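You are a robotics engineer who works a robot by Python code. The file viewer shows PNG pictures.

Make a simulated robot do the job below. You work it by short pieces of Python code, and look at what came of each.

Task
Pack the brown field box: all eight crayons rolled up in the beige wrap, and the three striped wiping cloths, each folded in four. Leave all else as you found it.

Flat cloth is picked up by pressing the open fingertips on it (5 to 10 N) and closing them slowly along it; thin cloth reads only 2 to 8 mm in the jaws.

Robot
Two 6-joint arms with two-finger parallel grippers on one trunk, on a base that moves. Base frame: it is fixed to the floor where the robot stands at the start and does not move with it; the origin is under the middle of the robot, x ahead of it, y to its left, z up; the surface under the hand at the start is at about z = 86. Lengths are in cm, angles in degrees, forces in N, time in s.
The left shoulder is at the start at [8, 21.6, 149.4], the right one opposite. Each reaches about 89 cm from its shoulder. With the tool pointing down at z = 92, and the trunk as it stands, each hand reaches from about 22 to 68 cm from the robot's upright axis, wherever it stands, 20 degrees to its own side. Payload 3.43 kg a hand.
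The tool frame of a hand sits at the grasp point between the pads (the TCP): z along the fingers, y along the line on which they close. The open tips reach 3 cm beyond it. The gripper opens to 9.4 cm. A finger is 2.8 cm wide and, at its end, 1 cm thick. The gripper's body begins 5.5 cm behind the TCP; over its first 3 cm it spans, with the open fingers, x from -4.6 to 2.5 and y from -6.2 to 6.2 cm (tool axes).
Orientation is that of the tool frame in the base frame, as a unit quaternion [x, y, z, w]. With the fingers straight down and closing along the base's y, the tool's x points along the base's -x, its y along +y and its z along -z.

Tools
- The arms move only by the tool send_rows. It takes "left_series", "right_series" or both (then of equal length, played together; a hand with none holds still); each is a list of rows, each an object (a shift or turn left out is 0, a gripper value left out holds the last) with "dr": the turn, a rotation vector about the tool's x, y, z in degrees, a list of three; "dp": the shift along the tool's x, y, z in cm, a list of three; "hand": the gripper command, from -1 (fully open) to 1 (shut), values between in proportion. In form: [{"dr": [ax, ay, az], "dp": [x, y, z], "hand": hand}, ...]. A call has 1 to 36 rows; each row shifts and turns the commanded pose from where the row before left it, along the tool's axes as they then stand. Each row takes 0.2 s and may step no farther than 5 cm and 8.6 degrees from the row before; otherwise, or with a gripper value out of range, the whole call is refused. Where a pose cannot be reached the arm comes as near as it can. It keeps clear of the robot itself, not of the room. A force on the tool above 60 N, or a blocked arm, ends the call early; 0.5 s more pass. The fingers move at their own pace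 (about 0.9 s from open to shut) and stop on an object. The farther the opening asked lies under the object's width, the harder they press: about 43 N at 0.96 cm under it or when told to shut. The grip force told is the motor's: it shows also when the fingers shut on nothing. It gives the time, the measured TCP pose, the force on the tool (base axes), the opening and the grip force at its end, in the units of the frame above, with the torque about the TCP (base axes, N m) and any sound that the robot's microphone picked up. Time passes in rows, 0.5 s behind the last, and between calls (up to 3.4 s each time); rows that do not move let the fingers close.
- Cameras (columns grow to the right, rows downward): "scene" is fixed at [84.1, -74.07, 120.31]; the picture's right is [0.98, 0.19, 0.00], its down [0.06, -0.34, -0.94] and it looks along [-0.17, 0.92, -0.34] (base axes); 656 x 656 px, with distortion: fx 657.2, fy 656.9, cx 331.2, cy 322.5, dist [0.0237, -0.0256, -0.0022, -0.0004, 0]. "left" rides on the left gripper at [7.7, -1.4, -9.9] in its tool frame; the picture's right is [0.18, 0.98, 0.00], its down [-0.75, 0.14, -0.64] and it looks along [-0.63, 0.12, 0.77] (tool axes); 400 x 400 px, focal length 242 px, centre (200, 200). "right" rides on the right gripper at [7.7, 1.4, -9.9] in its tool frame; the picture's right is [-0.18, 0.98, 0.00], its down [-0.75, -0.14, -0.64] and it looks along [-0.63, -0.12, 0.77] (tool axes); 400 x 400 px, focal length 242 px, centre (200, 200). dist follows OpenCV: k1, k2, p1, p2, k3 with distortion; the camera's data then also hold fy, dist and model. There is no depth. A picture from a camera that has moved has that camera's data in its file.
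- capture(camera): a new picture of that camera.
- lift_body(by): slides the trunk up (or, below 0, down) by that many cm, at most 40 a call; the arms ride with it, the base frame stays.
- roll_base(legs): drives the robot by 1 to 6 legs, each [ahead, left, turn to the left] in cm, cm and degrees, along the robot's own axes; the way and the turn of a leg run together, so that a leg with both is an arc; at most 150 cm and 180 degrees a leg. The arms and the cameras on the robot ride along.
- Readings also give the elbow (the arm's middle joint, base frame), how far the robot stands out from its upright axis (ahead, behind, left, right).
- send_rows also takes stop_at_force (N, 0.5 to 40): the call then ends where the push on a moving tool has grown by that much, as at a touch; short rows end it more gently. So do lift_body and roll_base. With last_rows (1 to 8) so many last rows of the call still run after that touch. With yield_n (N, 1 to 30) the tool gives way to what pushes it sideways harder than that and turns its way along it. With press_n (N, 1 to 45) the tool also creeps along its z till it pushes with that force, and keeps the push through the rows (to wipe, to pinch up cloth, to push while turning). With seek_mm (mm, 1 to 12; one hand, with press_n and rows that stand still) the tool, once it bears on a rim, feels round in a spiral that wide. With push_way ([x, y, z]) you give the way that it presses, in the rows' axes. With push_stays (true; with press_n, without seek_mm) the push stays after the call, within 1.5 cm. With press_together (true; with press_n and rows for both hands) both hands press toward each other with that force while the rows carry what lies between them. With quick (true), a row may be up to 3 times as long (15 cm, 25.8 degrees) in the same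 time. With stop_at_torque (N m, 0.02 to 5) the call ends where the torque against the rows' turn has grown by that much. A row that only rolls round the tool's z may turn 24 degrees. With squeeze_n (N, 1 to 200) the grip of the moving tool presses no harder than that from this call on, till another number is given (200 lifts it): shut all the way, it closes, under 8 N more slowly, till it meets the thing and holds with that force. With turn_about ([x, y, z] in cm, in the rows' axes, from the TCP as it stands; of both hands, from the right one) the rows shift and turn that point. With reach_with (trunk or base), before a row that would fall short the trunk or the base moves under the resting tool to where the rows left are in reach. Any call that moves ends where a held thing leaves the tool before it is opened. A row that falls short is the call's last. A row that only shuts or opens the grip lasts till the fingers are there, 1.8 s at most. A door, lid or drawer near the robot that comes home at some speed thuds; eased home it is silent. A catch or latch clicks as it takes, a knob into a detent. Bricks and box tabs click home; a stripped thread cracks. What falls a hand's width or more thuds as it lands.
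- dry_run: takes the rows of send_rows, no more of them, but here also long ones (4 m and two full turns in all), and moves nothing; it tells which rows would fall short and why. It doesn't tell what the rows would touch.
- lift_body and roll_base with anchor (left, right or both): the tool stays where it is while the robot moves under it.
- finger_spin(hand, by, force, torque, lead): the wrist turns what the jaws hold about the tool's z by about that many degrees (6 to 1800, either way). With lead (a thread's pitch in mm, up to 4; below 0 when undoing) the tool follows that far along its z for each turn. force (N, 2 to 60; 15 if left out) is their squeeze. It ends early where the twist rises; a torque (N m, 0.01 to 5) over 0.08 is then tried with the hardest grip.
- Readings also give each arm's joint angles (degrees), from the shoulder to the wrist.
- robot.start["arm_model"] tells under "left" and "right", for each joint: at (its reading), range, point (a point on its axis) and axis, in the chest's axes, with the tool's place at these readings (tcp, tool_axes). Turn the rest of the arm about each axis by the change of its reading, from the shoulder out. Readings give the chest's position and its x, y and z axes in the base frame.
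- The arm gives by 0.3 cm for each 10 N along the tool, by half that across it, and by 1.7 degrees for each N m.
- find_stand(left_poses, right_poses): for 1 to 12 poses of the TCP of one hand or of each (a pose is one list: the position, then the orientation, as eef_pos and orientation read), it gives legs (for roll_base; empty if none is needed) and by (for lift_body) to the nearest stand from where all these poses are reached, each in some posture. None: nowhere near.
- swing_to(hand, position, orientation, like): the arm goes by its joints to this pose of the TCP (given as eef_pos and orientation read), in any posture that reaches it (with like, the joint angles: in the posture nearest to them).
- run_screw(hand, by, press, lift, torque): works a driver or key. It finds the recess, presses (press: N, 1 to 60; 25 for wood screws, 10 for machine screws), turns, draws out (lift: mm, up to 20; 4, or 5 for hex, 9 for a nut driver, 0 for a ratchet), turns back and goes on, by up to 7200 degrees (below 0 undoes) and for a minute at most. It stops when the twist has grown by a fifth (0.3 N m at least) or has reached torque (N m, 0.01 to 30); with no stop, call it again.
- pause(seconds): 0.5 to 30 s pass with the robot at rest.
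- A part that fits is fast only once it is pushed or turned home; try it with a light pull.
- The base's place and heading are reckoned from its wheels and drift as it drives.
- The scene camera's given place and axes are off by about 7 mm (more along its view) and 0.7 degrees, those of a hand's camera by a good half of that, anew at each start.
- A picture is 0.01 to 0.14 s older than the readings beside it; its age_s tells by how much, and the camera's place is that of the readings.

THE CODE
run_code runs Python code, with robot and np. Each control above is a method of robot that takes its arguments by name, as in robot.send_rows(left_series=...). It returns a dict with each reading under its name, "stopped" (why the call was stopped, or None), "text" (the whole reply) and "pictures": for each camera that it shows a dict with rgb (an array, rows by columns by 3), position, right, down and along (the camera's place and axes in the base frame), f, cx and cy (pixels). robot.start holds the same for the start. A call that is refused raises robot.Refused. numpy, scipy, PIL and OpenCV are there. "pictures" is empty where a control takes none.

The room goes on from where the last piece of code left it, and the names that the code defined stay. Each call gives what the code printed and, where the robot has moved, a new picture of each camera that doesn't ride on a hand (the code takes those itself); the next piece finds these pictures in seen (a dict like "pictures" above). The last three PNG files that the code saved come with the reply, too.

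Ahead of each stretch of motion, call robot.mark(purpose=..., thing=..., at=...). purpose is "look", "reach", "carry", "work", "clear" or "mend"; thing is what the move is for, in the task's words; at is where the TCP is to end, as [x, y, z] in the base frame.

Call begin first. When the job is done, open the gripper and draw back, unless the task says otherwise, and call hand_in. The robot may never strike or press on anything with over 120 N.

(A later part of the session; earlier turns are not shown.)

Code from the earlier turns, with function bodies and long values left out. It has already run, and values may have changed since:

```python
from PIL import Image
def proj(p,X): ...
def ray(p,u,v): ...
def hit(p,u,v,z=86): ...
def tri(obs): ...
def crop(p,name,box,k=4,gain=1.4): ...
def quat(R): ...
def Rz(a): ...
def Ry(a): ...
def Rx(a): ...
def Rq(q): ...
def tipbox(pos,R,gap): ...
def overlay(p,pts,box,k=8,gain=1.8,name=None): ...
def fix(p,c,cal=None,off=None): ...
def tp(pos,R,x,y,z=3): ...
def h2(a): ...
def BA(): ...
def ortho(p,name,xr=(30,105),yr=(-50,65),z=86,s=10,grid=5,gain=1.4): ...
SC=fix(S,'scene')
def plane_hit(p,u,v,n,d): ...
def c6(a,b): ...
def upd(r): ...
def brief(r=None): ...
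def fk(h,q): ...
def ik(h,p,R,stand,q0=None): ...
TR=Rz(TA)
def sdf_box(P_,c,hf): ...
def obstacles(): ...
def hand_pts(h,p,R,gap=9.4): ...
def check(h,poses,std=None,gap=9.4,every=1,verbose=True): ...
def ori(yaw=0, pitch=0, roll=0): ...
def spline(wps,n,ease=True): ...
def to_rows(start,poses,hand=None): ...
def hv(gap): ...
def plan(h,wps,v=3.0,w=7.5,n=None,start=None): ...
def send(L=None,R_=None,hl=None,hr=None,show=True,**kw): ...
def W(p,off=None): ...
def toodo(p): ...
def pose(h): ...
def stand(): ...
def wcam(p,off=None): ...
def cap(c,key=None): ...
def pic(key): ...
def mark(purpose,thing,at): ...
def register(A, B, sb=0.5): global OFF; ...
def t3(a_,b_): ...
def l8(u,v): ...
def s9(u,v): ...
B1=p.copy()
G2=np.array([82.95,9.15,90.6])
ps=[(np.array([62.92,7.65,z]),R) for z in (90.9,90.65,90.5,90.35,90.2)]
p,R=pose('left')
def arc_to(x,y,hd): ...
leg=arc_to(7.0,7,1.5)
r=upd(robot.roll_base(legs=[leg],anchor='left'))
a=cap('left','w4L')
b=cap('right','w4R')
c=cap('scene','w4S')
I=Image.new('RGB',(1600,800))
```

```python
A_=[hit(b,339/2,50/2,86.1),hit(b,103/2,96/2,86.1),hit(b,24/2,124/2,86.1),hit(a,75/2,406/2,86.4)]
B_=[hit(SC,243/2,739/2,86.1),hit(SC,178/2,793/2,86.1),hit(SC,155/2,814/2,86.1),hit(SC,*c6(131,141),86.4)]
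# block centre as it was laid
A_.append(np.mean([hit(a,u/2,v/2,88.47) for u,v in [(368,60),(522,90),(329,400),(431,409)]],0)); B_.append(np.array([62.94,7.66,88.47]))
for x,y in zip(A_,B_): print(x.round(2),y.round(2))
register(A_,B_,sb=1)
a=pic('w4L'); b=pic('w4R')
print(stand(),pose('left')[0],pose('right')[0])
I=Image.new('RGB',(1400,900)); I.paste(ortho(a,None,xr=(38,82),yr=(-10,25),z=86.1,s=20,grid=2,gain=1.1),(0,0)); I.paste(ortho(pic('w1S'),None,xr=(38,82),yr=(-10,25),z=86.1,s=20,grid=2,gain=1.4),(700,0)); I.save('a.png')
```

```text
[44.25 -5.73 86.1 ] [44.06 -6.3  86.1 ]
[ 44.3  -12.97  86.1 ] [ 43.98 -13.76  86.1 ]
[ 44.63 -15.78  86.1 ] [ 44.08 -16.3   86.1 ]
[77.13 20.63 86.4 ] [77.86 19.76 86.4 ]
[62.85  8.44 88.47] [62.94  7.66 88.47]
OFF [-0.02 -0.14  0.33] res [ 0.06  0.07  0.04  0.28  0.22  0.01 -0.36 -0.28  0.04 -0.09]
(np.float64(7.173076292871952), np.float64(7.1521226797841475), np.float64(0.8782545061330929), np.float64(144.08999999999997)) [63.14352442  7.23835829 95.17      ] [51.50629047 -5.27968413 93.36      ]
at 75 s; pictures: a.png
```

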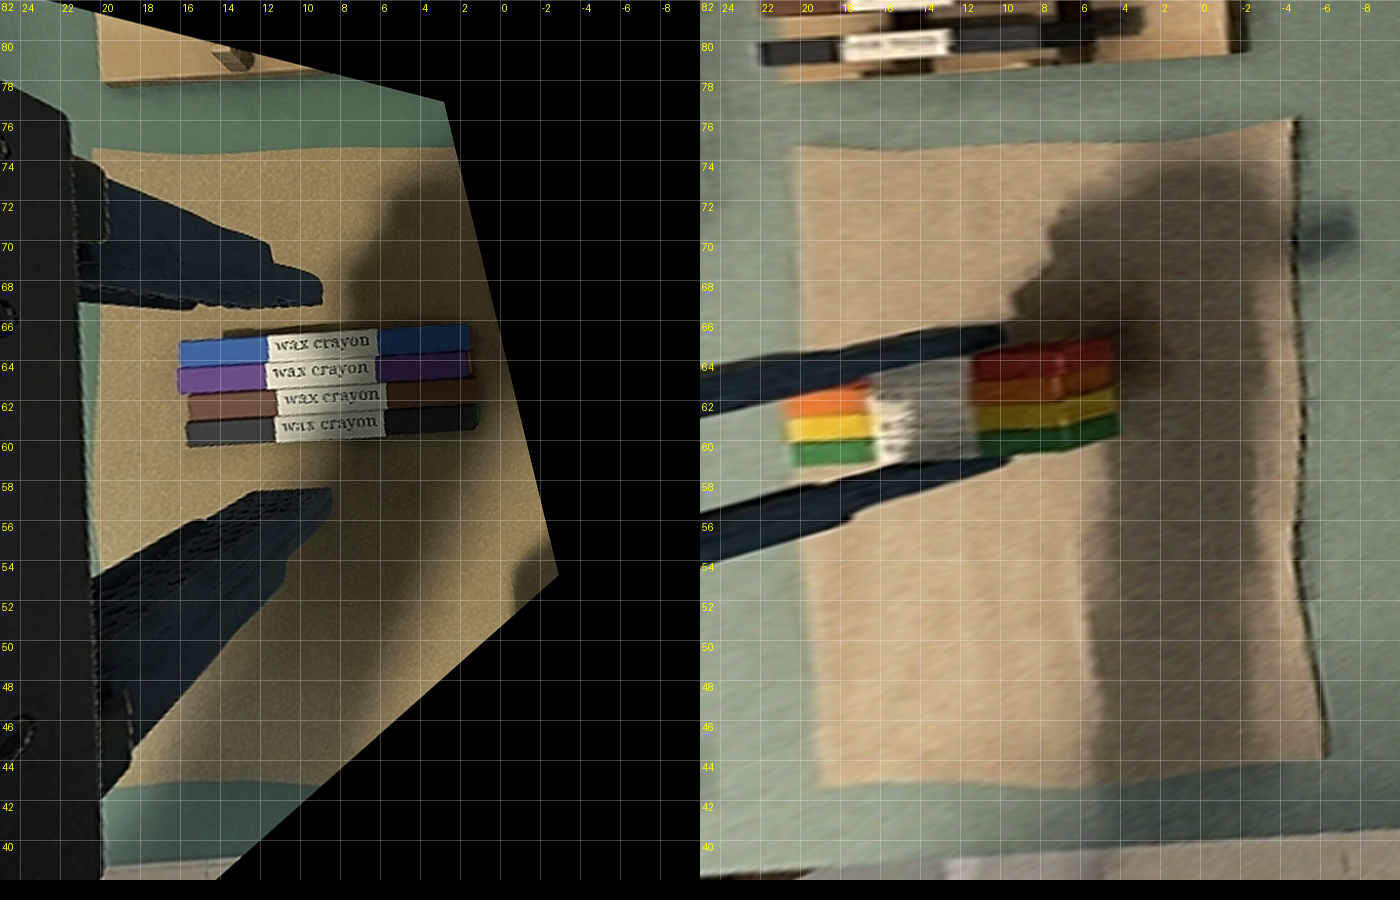

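```python
def handhand(L,R_,gl=4,gr=4):
    m=99
    for (p,R),(q,Q) in zip(L,R_):
        a1,r1=hand_pts('left',p,R,gl); a2,r2=hand_pts('right',q,Q,gr)
        m=min(m,(np.linalg.norm(a1[:,None]-a2[None],axis=2)-r1[:,None]-r2[None]).min())
    return round(m,1)
def plan2(wl,wr,v=3,w=7.5,n=None):
    n=n or max(len(plan('left',wl,v,w)),len(plan('right',wr,v,w)))
    return plan('left',wl,n=n),plan('right',wr,n=n)
def check2(L,R_,std=None,gap=4):
    e1=check('left',L,std,gap)[0]; e2=check('right',R_,std,gap)[0]; hh=handhand(L,R_,gap,gap); print('rows',len(L),'hand-hand',hh); return max(e1,e2),hh
GL=np.array([72.3,17.0,89.2]); GR=np.array([73.1,-1.7,89.2])
L,R_=plan2([(GL+[0,0,4.0],ori(90))],[((62,-5,93.4),ori(45)),(GR+[0,0,4.0],ori(90))],v=3,w=8)
e,hh=check2(L,R_)
if e<.1 and hh>1.5:
    mark('reach','beige wrap',GL)
    n=len(L); send(L,R_,np.linspace(hv(6.2),hv(3),n),np.linspace(-1,hv(3),n),squeeze_n=20)
    r=upd(robot.lift_body(by=-3.4)); brief(r); print(pose('left')[0],pose('right')[0])
a=cap('left','f1L'); b=cap('right','f1R'); c=cap('scene','f1S')
def pair(a,b,name='a.png',box=(0,0,400,280)):
    A=crop(a,None,box,2,1.2);B=crop(b,None,box,2,1.4); I=Image.new('RGB',(A.width*2,A.height)); I.paste(A,(0,0)); I.paste(B,(A.width,0)); I.save(name)
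pair(a,b); crop(c,'b.png',(250,270,450,410),6,1.5)
```

```text
left ik err 0.0 {} qmin [-24.  30.  42.   0. -99. 105.] qmax [-13.  43.  69.   0. -85. 117.]
right ik err 0.0 {} qmin [ -13.    4.   41.   -0. -107.  -81.] qmax [-10.  44. 103.  -0. -84.  10.]
rows 16 hand-hand 3.3
t 78.6 stopped None base [7.37, 7.32, 0.9] chest z 144.09
  left [72.41, 16.71, 93.14] ypr [93.2  0.2  0.1] F [-0.1, -0.7, 0.3] gap 3.17 grip 0.0 q [-12.4, 42.8, 0.0, 42.4, 0.2, -85.2, 105.1]
  right [73.16, -1.99, 93.15] ypr [93.7 -0.1  0.2] F [0.0, -1.0, -0.5] gap 2.98 grip 0.0 q [-11.4, 44.2, 0.0, 39.7, 0.2, -84.2, -81.8]
  >> ["left joints allow a turn about the tool's z of: [270.0, -60.0]", "right joints allow a turn about the tool's z of: [250.0, -90.0]"]
t 79.7 stopped None base [7.37, 7.32, 0.9] chest z 140.66
  left [72.41, 16.72, 89.81] ypr [93.2  0.2  0. ] F [-1.0, -0.9, -0.2] gap 3.17 grip 0.1 q [-12.4, 42.8, 0.0, 42.6, 0.2, -85.3, 105.1]
  right [73.07, -2.0, 89.82] ypr [93.6 -0.1  0.2] F [-1.5, 0.4, 0.8] gap 2.98 grip 0.1 q [-11.4, 43.9, 0.0, 40.4, 0.2, -84.6, -81.7]
[72.2867716  17.00181725 89.81      ] [73.05587338 -1.71401782 89.82      ]
at 80 s; pictures: scene, a.png, b.png
```

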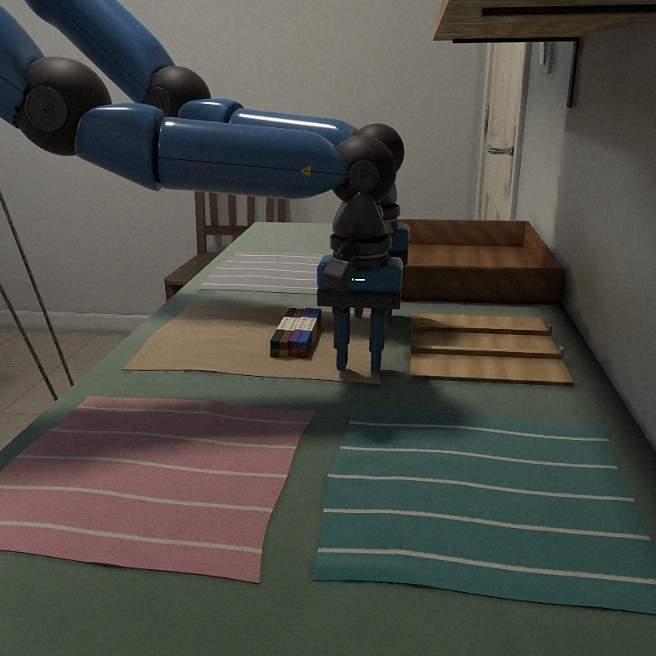

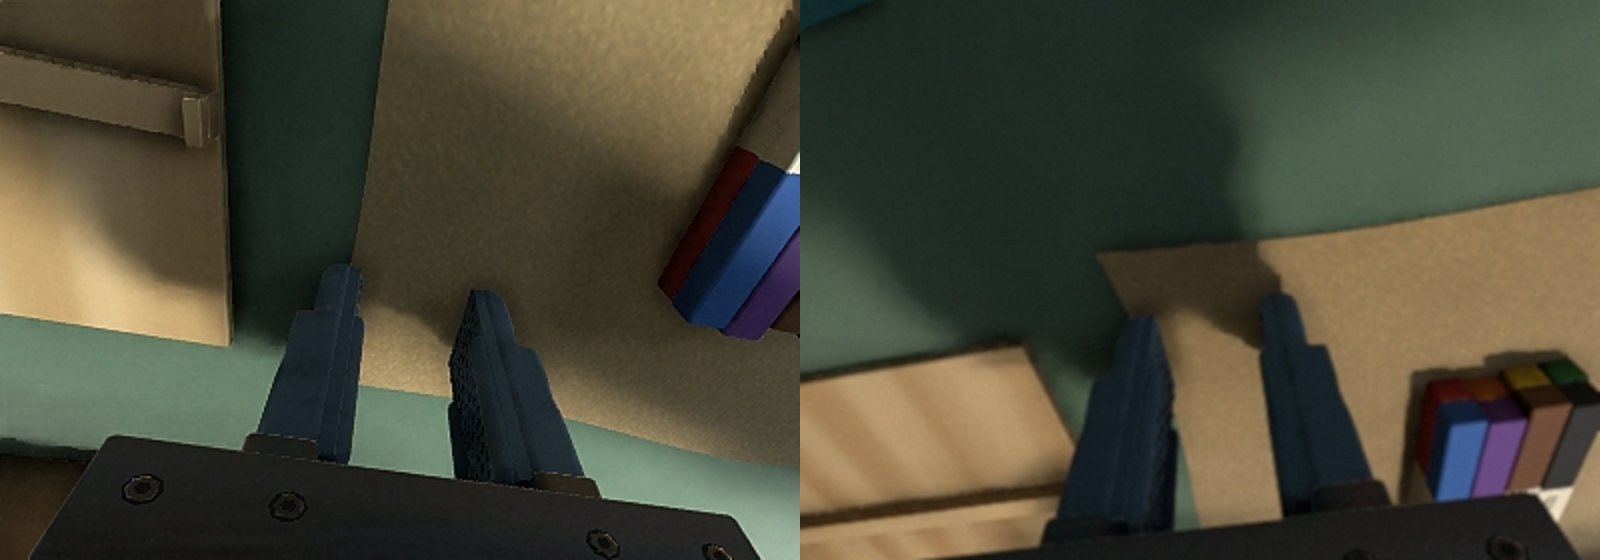

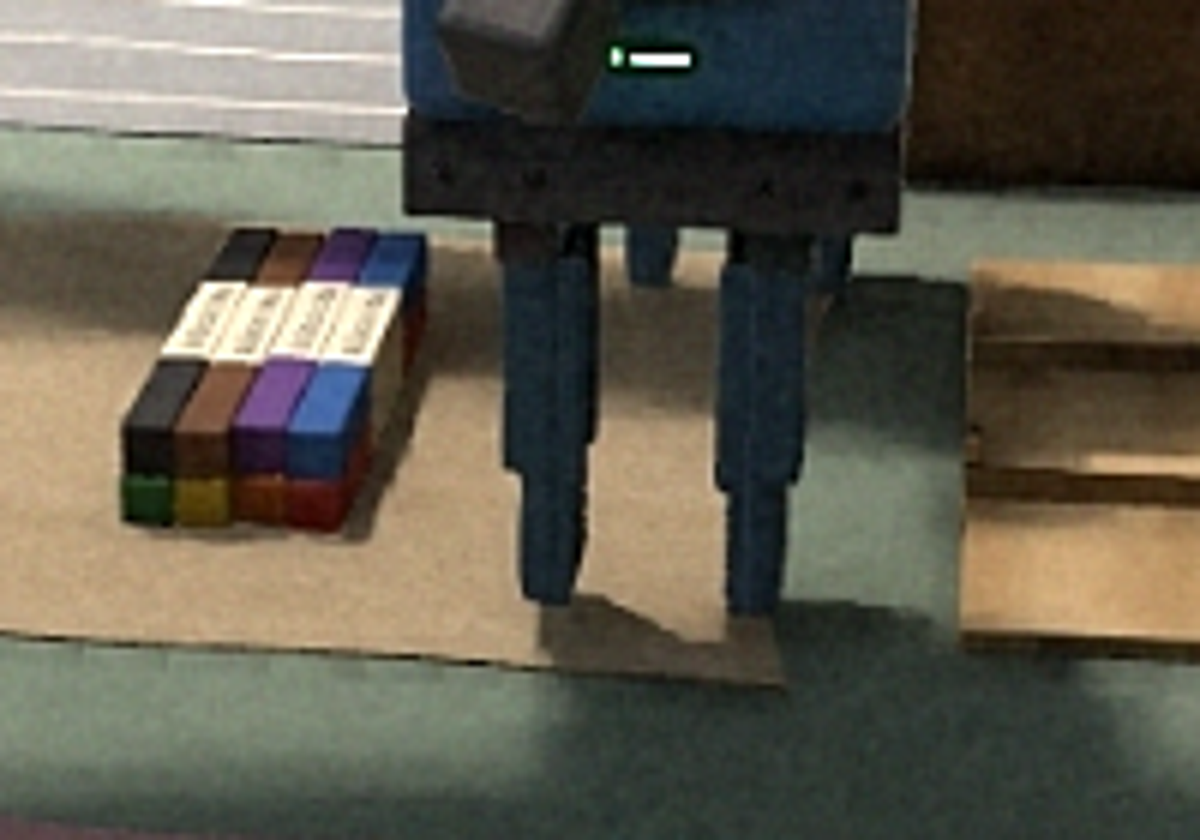

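```python
GL=np.array([72.0,17.0,89.25]); GR=np.array([73.0,-1.7,89.25])
mark('work','beige wrap',GL)
L=[(GL+[.1,0,.25],ori(90)),(GL,ori(90))]+[(GL,ori(90))]*3; R_=[(GR+[0,0,.25],ori(90)),(GR,ori(90))]+[(GR,ori(90))]*3
r=send(L,R_,press_n=7)
def close_rows(g0,n):
    return [{'dp':[0,0,0],'hand':float(hv(g_))} for g_ in np.linspace(g0,0,n+1)[1:]]
r=upd(robot.send_rows(left_series=close_rows(3.1,5),right_series=close_rows(3.0,5),press_n=7)); brief(r)
a=cap('left','f2L'); b=cap('right','f2R'); c=cap('scene','f2S')
pair(a,b); crop(c,'b.png',(250,270,450,410),6,1.5)
```

```text
t 81.1 stopped None base [7.37, 7.32, 0.9] chest z 140.67
  left [72.17, 16.66, 89.14] ypr [93.5  0.  -0.3] F [0.1, -1.5, 6.4] gap 2.95 grip 0.1 q [-12.6, 42.8, 0.0, 41.0, -0.1, -83.7, 105.6]
  right [72.96, -1.94, 89.12] ypr [93.1  0.3 -0.3] F [-3.5, -1.5, 7.7] gap 2.98 grip 0.2 q [-11.6, 44.2, 0.0, 38.4, -0.4, -82.5, -80.9]
  >> ["left joints allow a turn about the tool's z of: [270.0, -60.0]", "right joints allow a turn about the tool's z of: [250.0, -90.0]"]
t 84.4 stopped None base [7.36, 7.32, 0.9] chest z 140.66
  left [72.05, 16.66, 89.14] ypr [93.6  0.3 -0.4] F [-0.6, -3.0, 8.3] gap 0.19 grip 43.0 q [-12.6, 42.3, 0.0, 42.0, 0.1, -84.0, 105.6]
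  right [72.99, -1.91, 89.12] ypr [93.1  0.2 -0.5] F [-1.3, 0.5, 6.7] gap 0.22 grip 23.0 q [-11.6, 44.0, 0.0, 38.7, -0.2, -82.4, -81.0]
  >> ["left joints allow a turn about the tool's z of: [270.0, -60.0]", "right joints allow a turn about the tool's z of: [250.0, -90.0]"]
at 84 s; pictures: scene, a.png, b.png
```

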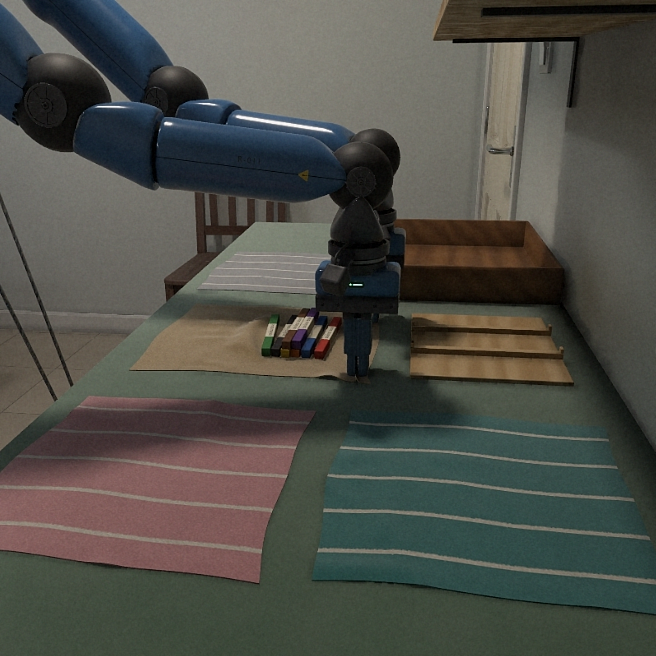

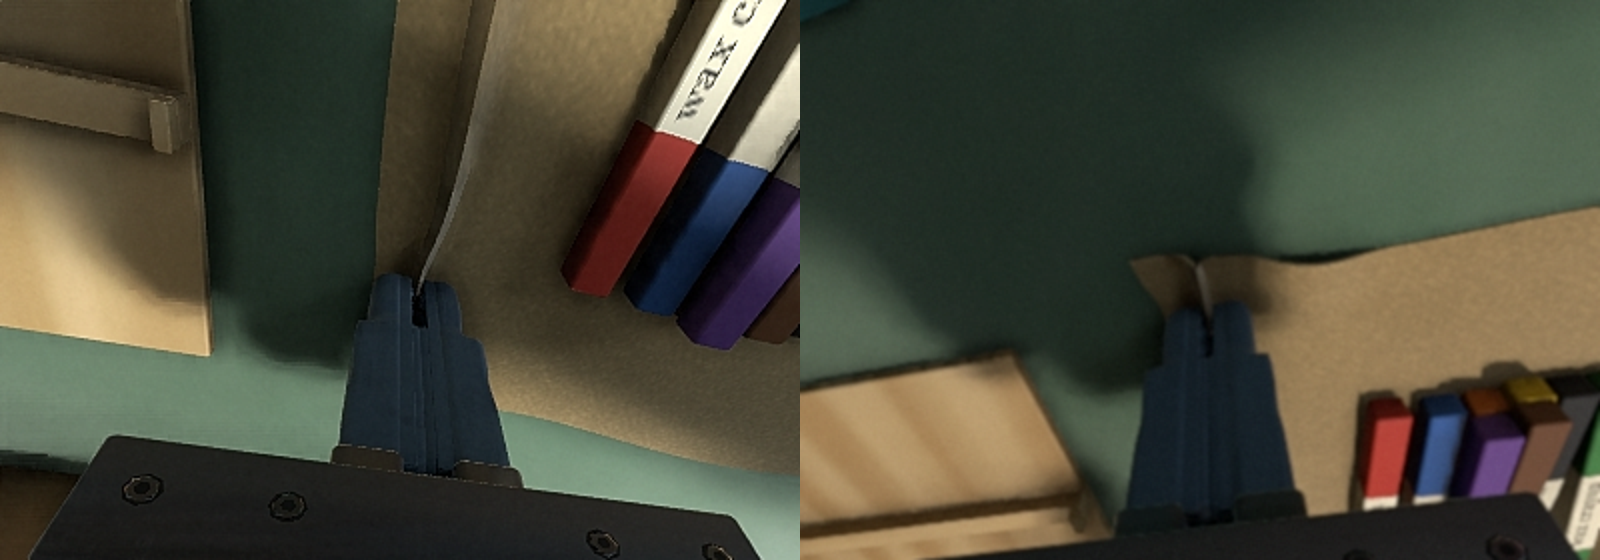

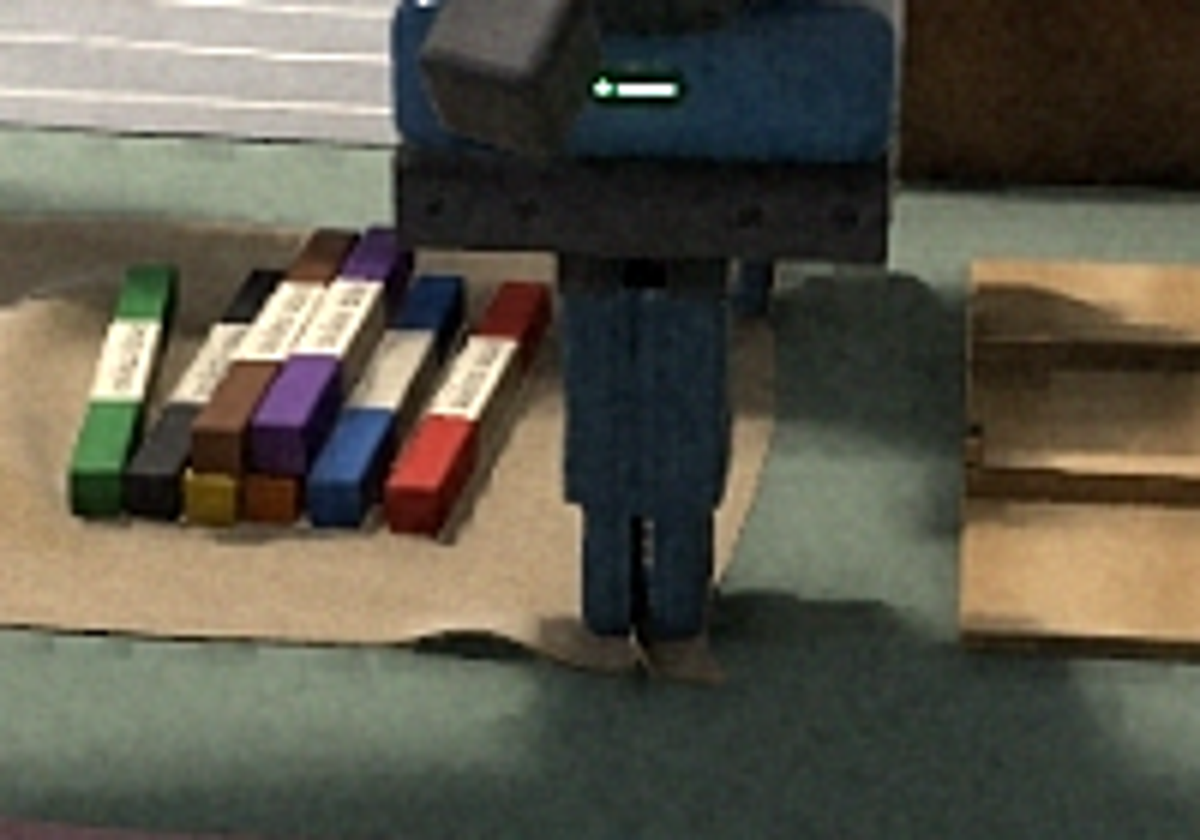

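```python
for q in [(72,475),(125,476),(180,476),(237,478),(297,480),(310,482),(363,484),(385,490),(440,492),(125,267),(176,268),(497,283),(548,284)]:
    print(q,hit(c,250+q[0]/6,270+q[1]/6,87.3).round(1)[:2],end='; ')
print()
def tipof(h):
    p,R=pose(h); return p+3*R[:,2]
def tw(tip,R): return (np.array(tip,float)-3*R[:,2],R)
TL,TRt=tipof('left'),tipof('right'); print(TL,TRt)
def both(steps,TL,TRt,yl=90,yr=90):
    # steps: (dx along the table's x, spread each, z of the tips, pitch)
    wl=[tw(np.r_[(TL+TR@[dx,s,0])[:2],z],ori(yl,pt)) for dx,s,z,pt in steps]
    wr=[tw(np.r_[(TRt+TR@[dx,-s,0])[:2],z],ori(yr,pt)) for dx,s,z,pt in steps]
    return wl,wr
wl,wr=both([(-.6,.1,88.2,3),(-3,.2,91.2,10),(-6.5,.25,92.8,20)],TL,TRt)
L,R_=plan2(wl,wr,n=22); e,hh=check2(L,R_,gap=.2)
mark('work','beige wrap',L[-1][0])
send(L,R_)
a=cap('left','f3L'); b=cap('right','f3R'); c=cap('scene','f3S')
pair(a,b); crop(c,'b.png',(200,260,420,410),6,1.5)
```

```text
(72, 475) [60.2  0.3]; (125, 476) [61.3  0.5]; (180, 476) [62.5  0.7]; (237, 478) [63.7  0.8]; (297, 480) [65.   0.9]; (310, 482) [65.3  0.9]; (363, 484) [66.4  1. ]; (385, 490) [66.9  0.7]; (440, 492) [68.1  0.8]; (125, 267) [57.7 13.2]; (176, 268) [59.  13.3]; (497, 283) [66.9 13.7]; (548, 284) [68.1 13.8]; 
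[71.94878861 16.92778823 86.14010193] [73.00106388 -1.63213247 86.12011995]
left ik err 0.0 {'table': np.float64(2.0)} qmin [-17.  16.  44.  -7. -94. 106.] qmax [-13.  42.  95.   0. -85. 109.]
right ik err 0.0 {'table': np.float64(2.0)} qmin [-14.  16.  41.  -4. -94. -81.] qmax [-12.  43.  94.  -0. -83. -80.]
rows 22 hand-hand 3.2
t 89.3 stopped None base [7.37, 7.32, 0.9] chest z 140.66
  left [64.65, 16.4, 95.19] ypr [ 93.1  -0.2 -19.6] F [-0.8, -2.9, 1.0] gap 0.22 grip 21.8 q [-17.3, 16.0, 0.0, 94.5, -6.7, -91.9, 108.6]
  right [65.65, -2.63, 95.27] ypr [ 93.9  -0.4 -19.6] F [0.1, 3.8, -2.2] gap 0.22 grip 22.2 q [-13.8, 16.2, 0.0, 94.3, -3.1, -91.1, -80.1]
  >> ["left joints allow a turn about the tool's z of: [280.0, -60.0]", "right joints allow a turn about the tool's z of: [250.0, -90.0]"]
at 89 s; pictures: scene, a.png, b.png
```

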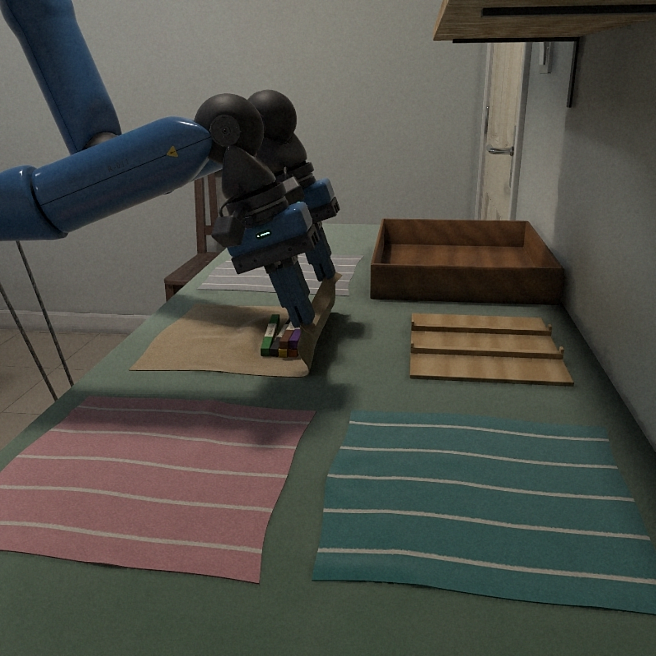

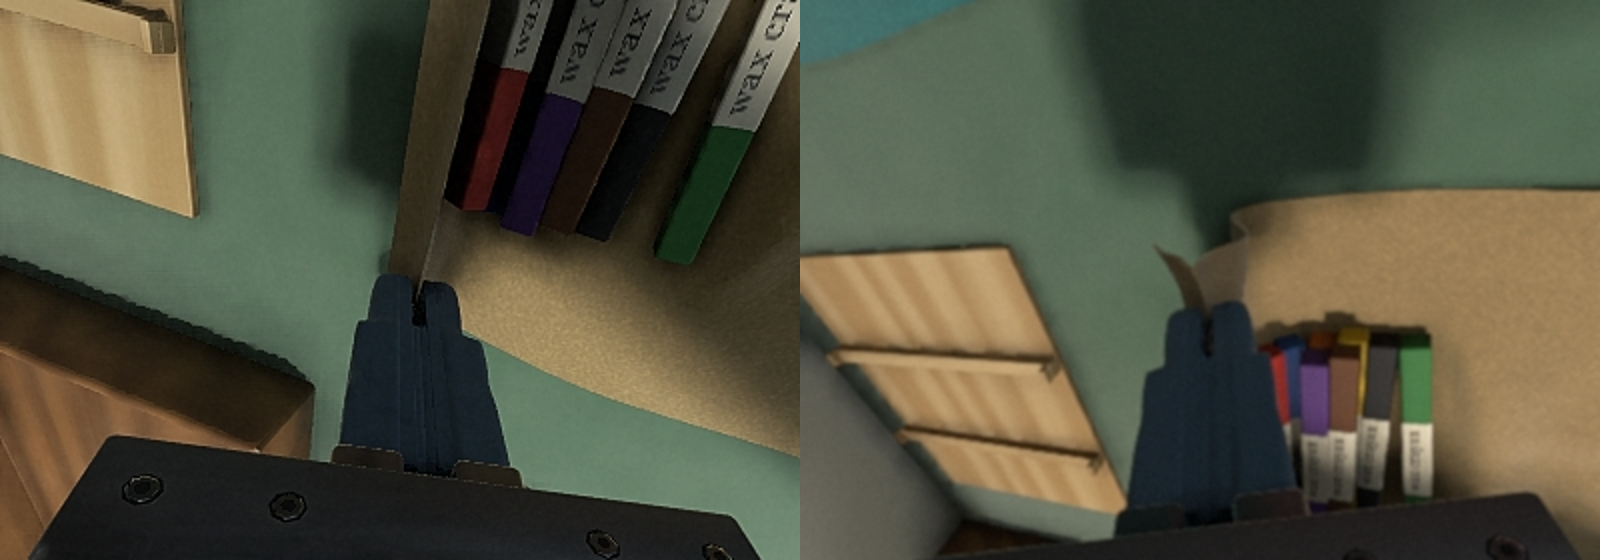

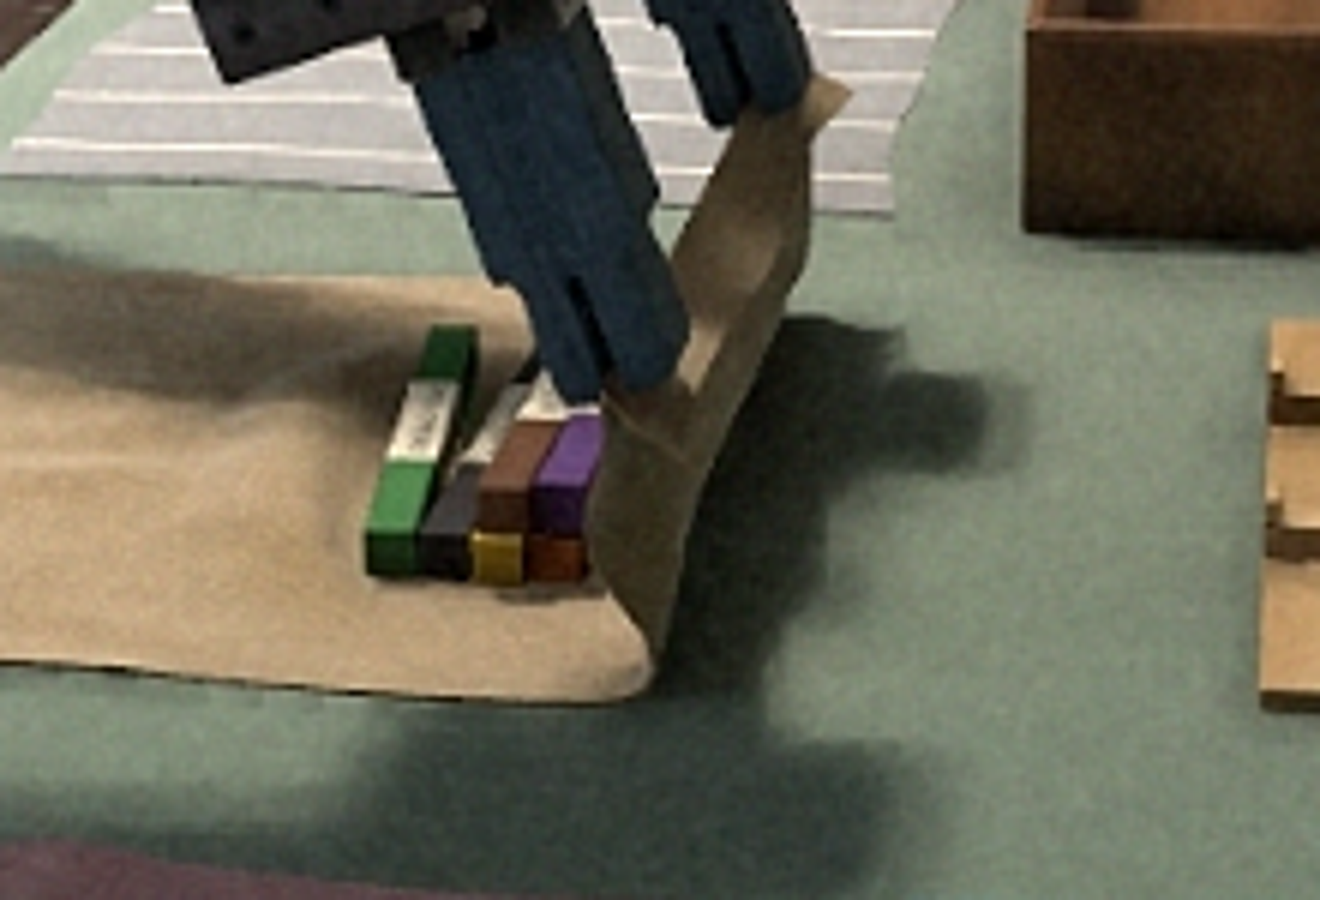

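```python
wl,wr=both([(-7.6,.2,93.7,23),(-10,.2,93.0,32),(-11.6,.15,91.5,40)],TL,TRt)
L,R_=plan2(wl,wr,n=16); e,hh=check2(L,R_,gap=.2)
mark('work','beige wrap',L[-1][0])
send(L,R_)
a=cap('left','f4L'); b=cap('right','f4R'); c=cap('scene','f4S')
pair(a,b); crop(c,'b.png',(200,260,420,410),6,1.5)
```

```text
left ik err 0.0 {} qmin [-25.  -3.  95. -18. -92. 109.] qmax [-17.  16. 109.  -7. -70. 118.]
right ik err 0.0 {} qmin [-18.  -4.  95. -11. -91. -80.] qmax [-14.  16. 110.  -3. -67. -74.]
rows 16 hand-hand 3.4
t 92.9 stopped None base [7.37, 7.32, 0.9] chest z 140.66
  left [58.55, 15.98, 93.85] ypr [ 93.3  -0.4 -39.7] F [0.2, -3.6, 1.0] gap 0.22 grip 22.6 q [-24.8, -2.8, 0.0, 109.1, -18.4, -71.0, 117.9]
  right [59.46, -2.84, 93.74] ypr [ 93.2   0.4 -39.9] F [-1.0, -1.1, -0.7] gap 0.22 grip 22.6 q [-18.7, -4.0, 0.0, 110.0, -11.4, -67.7, -73.4]
  >> ["left joints allow a turn about the tool's z of: [290.0, -50.0]", "right joints allow a turn about the tool's z of: [240.0, -100.0]"]
at 93 s; pictures: scene, a.png, b.png
```

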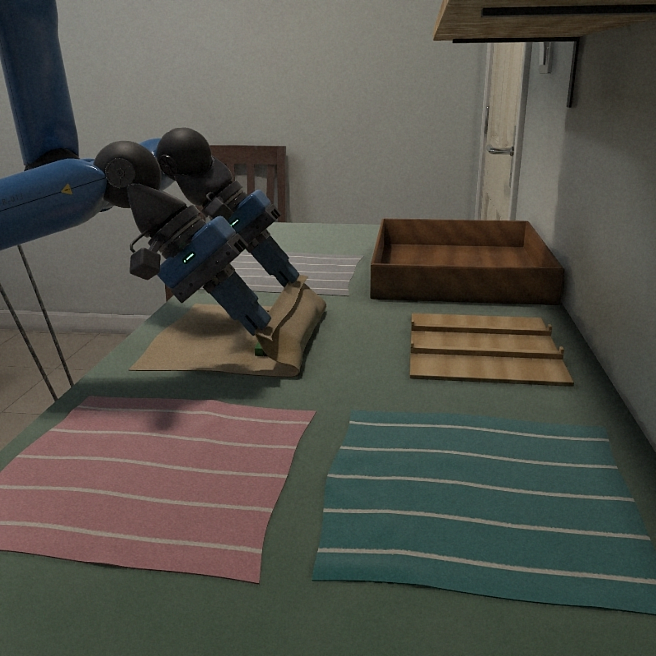

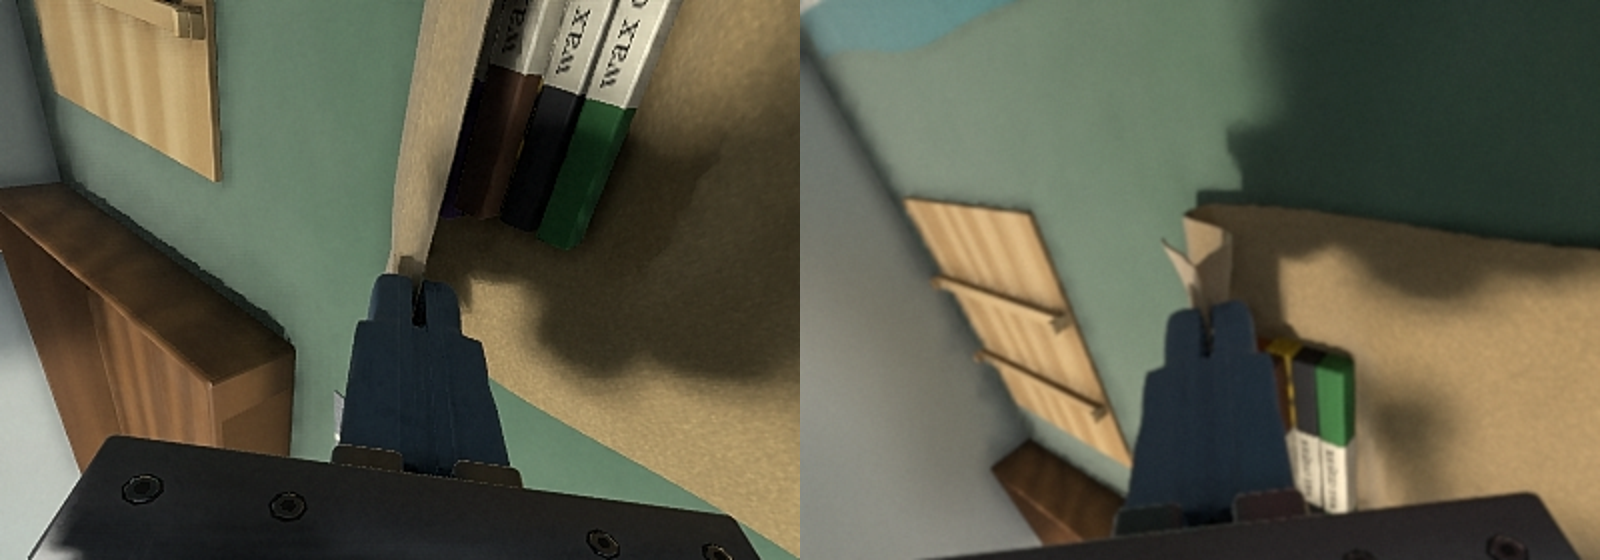

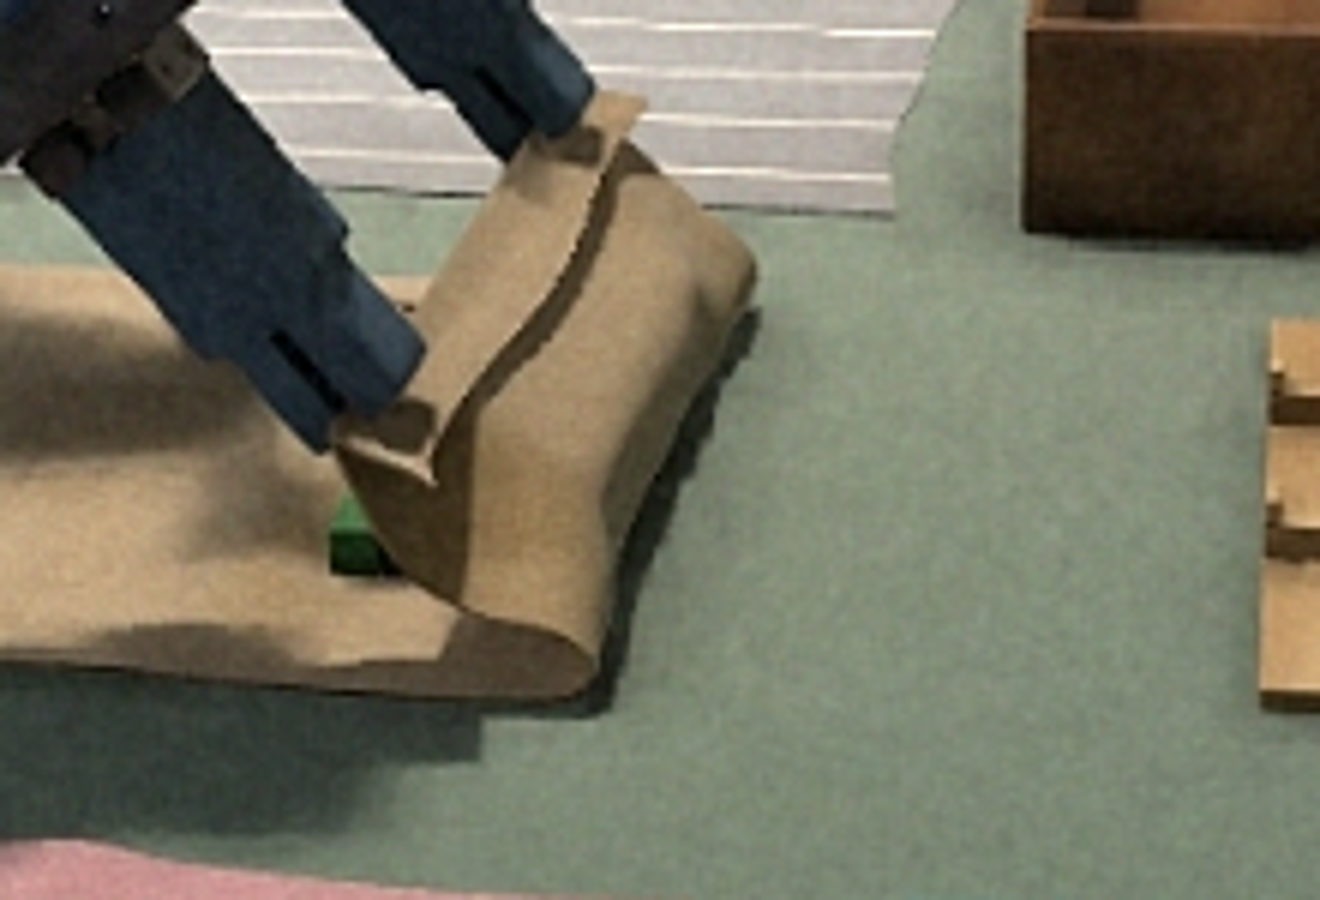

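```python
wl,wr=both([(-12.4,.1,90.2,43),(-12.6,0,88.8,45)],TL,TRt)
L,R_=plan2(wl,wr,n=7); e,hh=check2(L,R_,gap=.2)
send(L,R_,show=False)
a=cap('left','f5L'); b=cap('right','f5R'); c=cap('scene','f5S')
pair(a,b,'c.png')
mark('clear','beige wrap',(52,17,94))
wl,wr=both([(-15,0,90.5,42),(-19,0,91.0,25)],TL,TRt)
L2,R2=plan2(wl,wr,n=9); check2(L2,R2,gap=3)
send([pose('left')]+L2,[pose('right')]+R2,hv(3),hv(3))
a=cap('left','f6L'); b=cap('right','f6R'); c=cap('scene','f6S')
pair(a,b); crop(c,'b.png',(120,260,360,410),6,1.5)
```

```text
left ik err 0.0 {'table': np.float64(3.1)} qmin [-27.  -7. 106. -24. -70. 119.] qmax [-25.  -3. 109. -19. -60. 125.]
right ik err 0.0 {'table': np.float64(3.1)} qmin [-20.  -8. 107. -15. -67. -73.] qmax [-19.  -5. 110. -12. -56. -69.]
rows 7 hand-hand 3.1
left ik err 0.0 {'table': np.float64(2.6)} qmin [-28.  -9. 107. -24. -89. 117.] qmax [-27.  -5. 116. -12. -62. 124.]
right ik err 0.0 {'table': np.float64(2.7)} qmin [-21. -10. 109. -14. -87. -74.] qmax [-20.  -6. 118.  -7. -58. -69.]
rows 9 hand-hand 3.1
t 97.8 stopped None base [7.37, 7.32, 0.9] chest z 140.66
  left [51.81, 15.48, 93.69] ypr [ 93.5   0.4 -25.4] F [0.5, -0.9, -0.6] gap 3.0 grip 0.0 q [-26.8, -5.4, 0.0, 116.5, -12.0, -88.6, 117.7]
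  right [52.71, -3.12, 93.7] ypr [ 93.6   0.1 -25.4] F [1.7, -0.3, -1.5] gap 3.0 grip 0.0 q [-19.8, -6.7, 0.0, 117.8, -7.1, -86.7, -74.2]
  >> ["left joints allow a turn about the tool's z of: [290.0, -50.0]", "right joints allow a turn about the tool's z of: [240.0, -90.0]"]
at 98 s; pictures: scene, c.png, a.png, b.png
```

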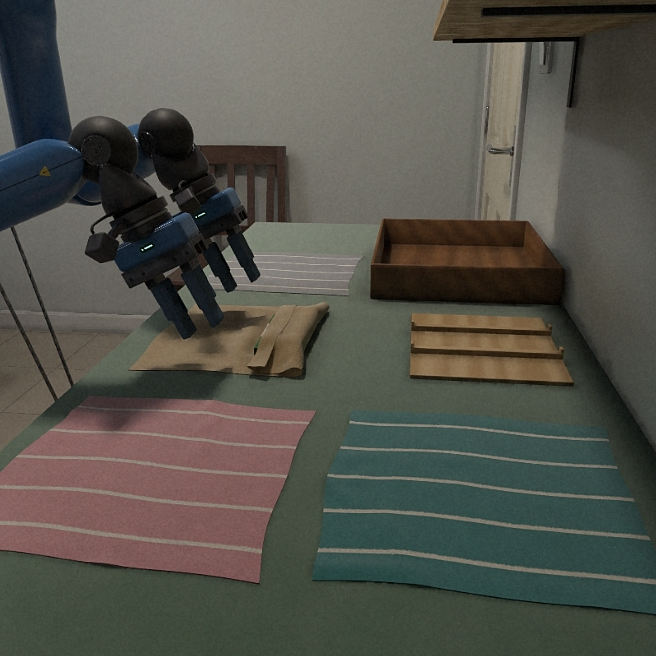

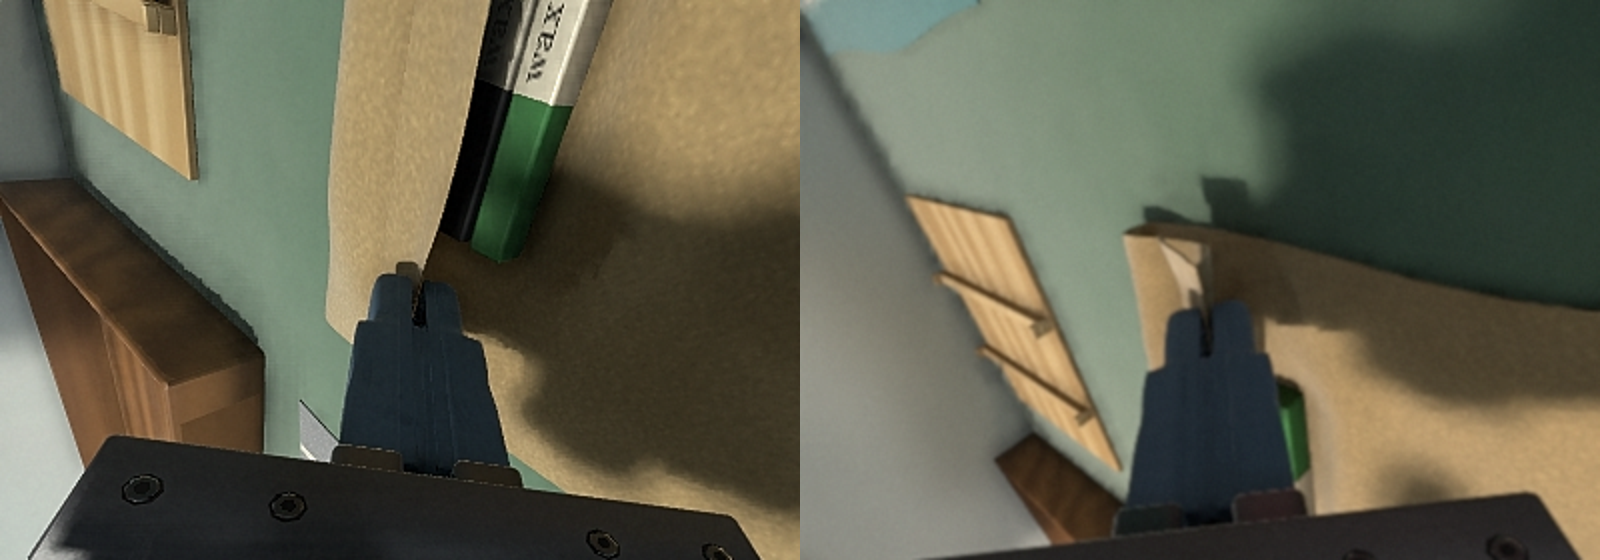

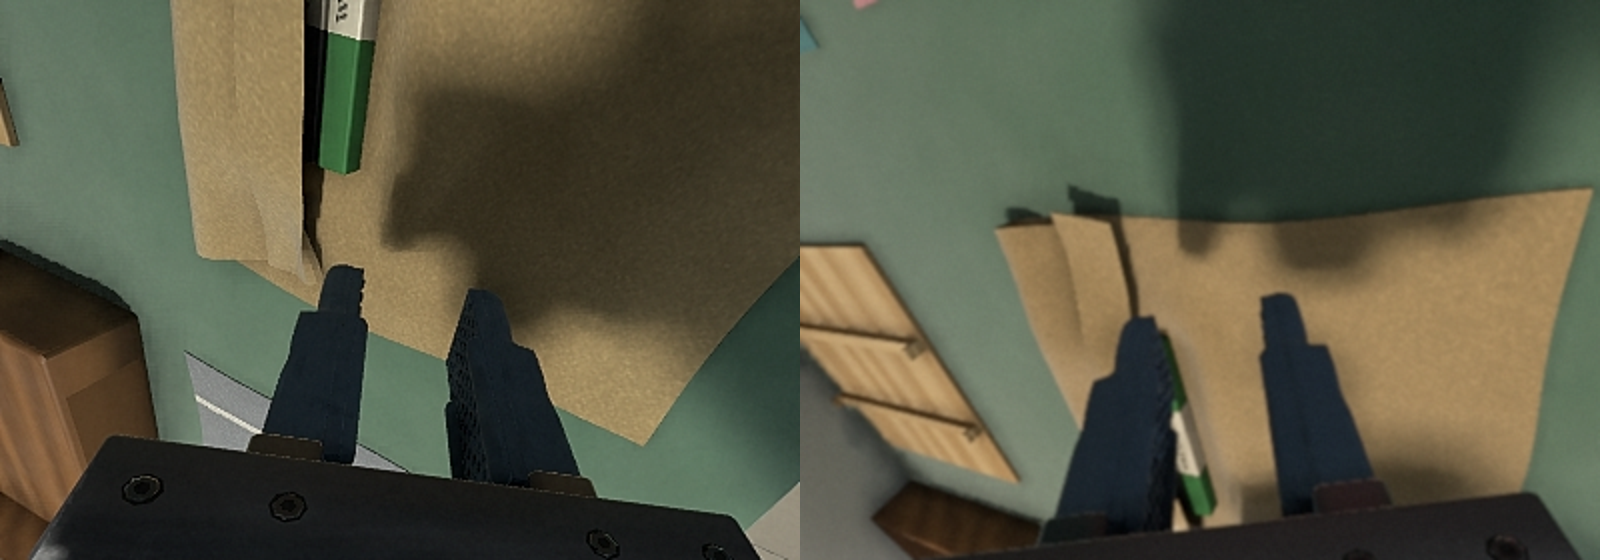

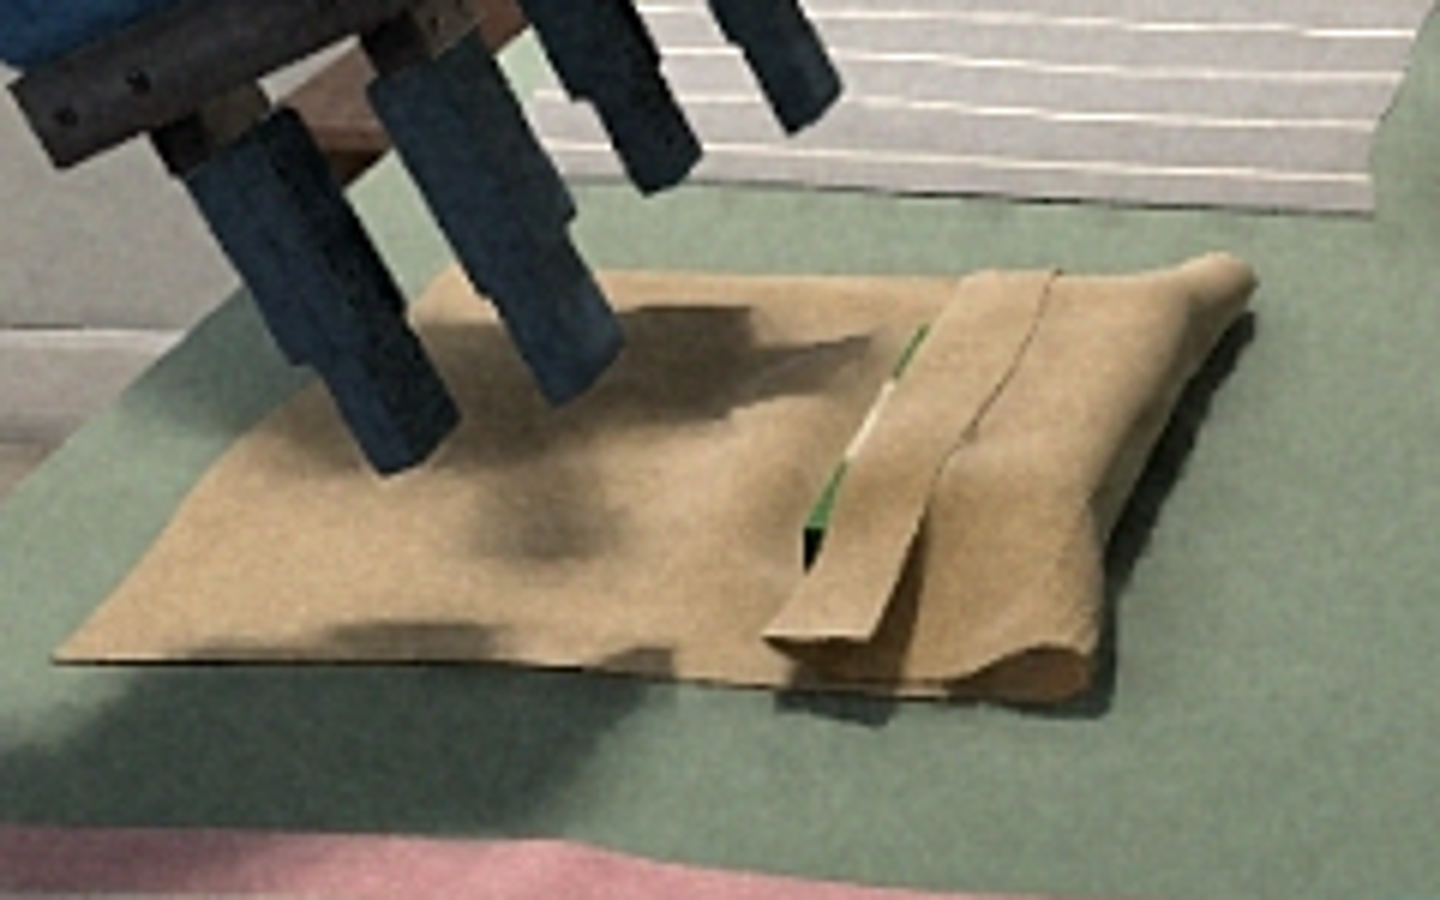

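```python
print('near-left',hit(a,644/2,446/2,86.1).round(2),'near-right',hit(b,(1592-800)/2,188/2,86.1).round(2),hit(c,120+52/6,260+660/6,86.1).round(2))
print('green',hit(a,352/2,172/2,87.3).round(1),hit(a,320/2,168/2,87.3).round(1),hit(a,360/2,165/2,86.1).round(1))
I=Image.new('RGB',(1500,800)); I.paste(ortho(a,None,xr=(38,70),yr=(-8,22),z=86.1,s=25,grid=2,gain=1.1),(0,0)); I.paste(ortho(b,None,xr=(38,70),yr=(-8,22),z=86.1,s=25,grid=2,gain=1.3),(750,0)); I.save('a.png')
crop(pic('f4L'),'b.png',(190,0,340,140),7,1.8)
crop(pic('f4R'),'c.png',(180,130,300,260),7,2)
```

```text
near-left [43.46 19.18 86.1 ] near-right [45.13 -6.05 86.1 ] [45.   -6.28 86.1 ]
green [57.5 13.5 87.3] [58.8 13.8 87.3] [57.8 13.6 86.1]
at 98 s; pictures: a.png, b.png, c.png
```

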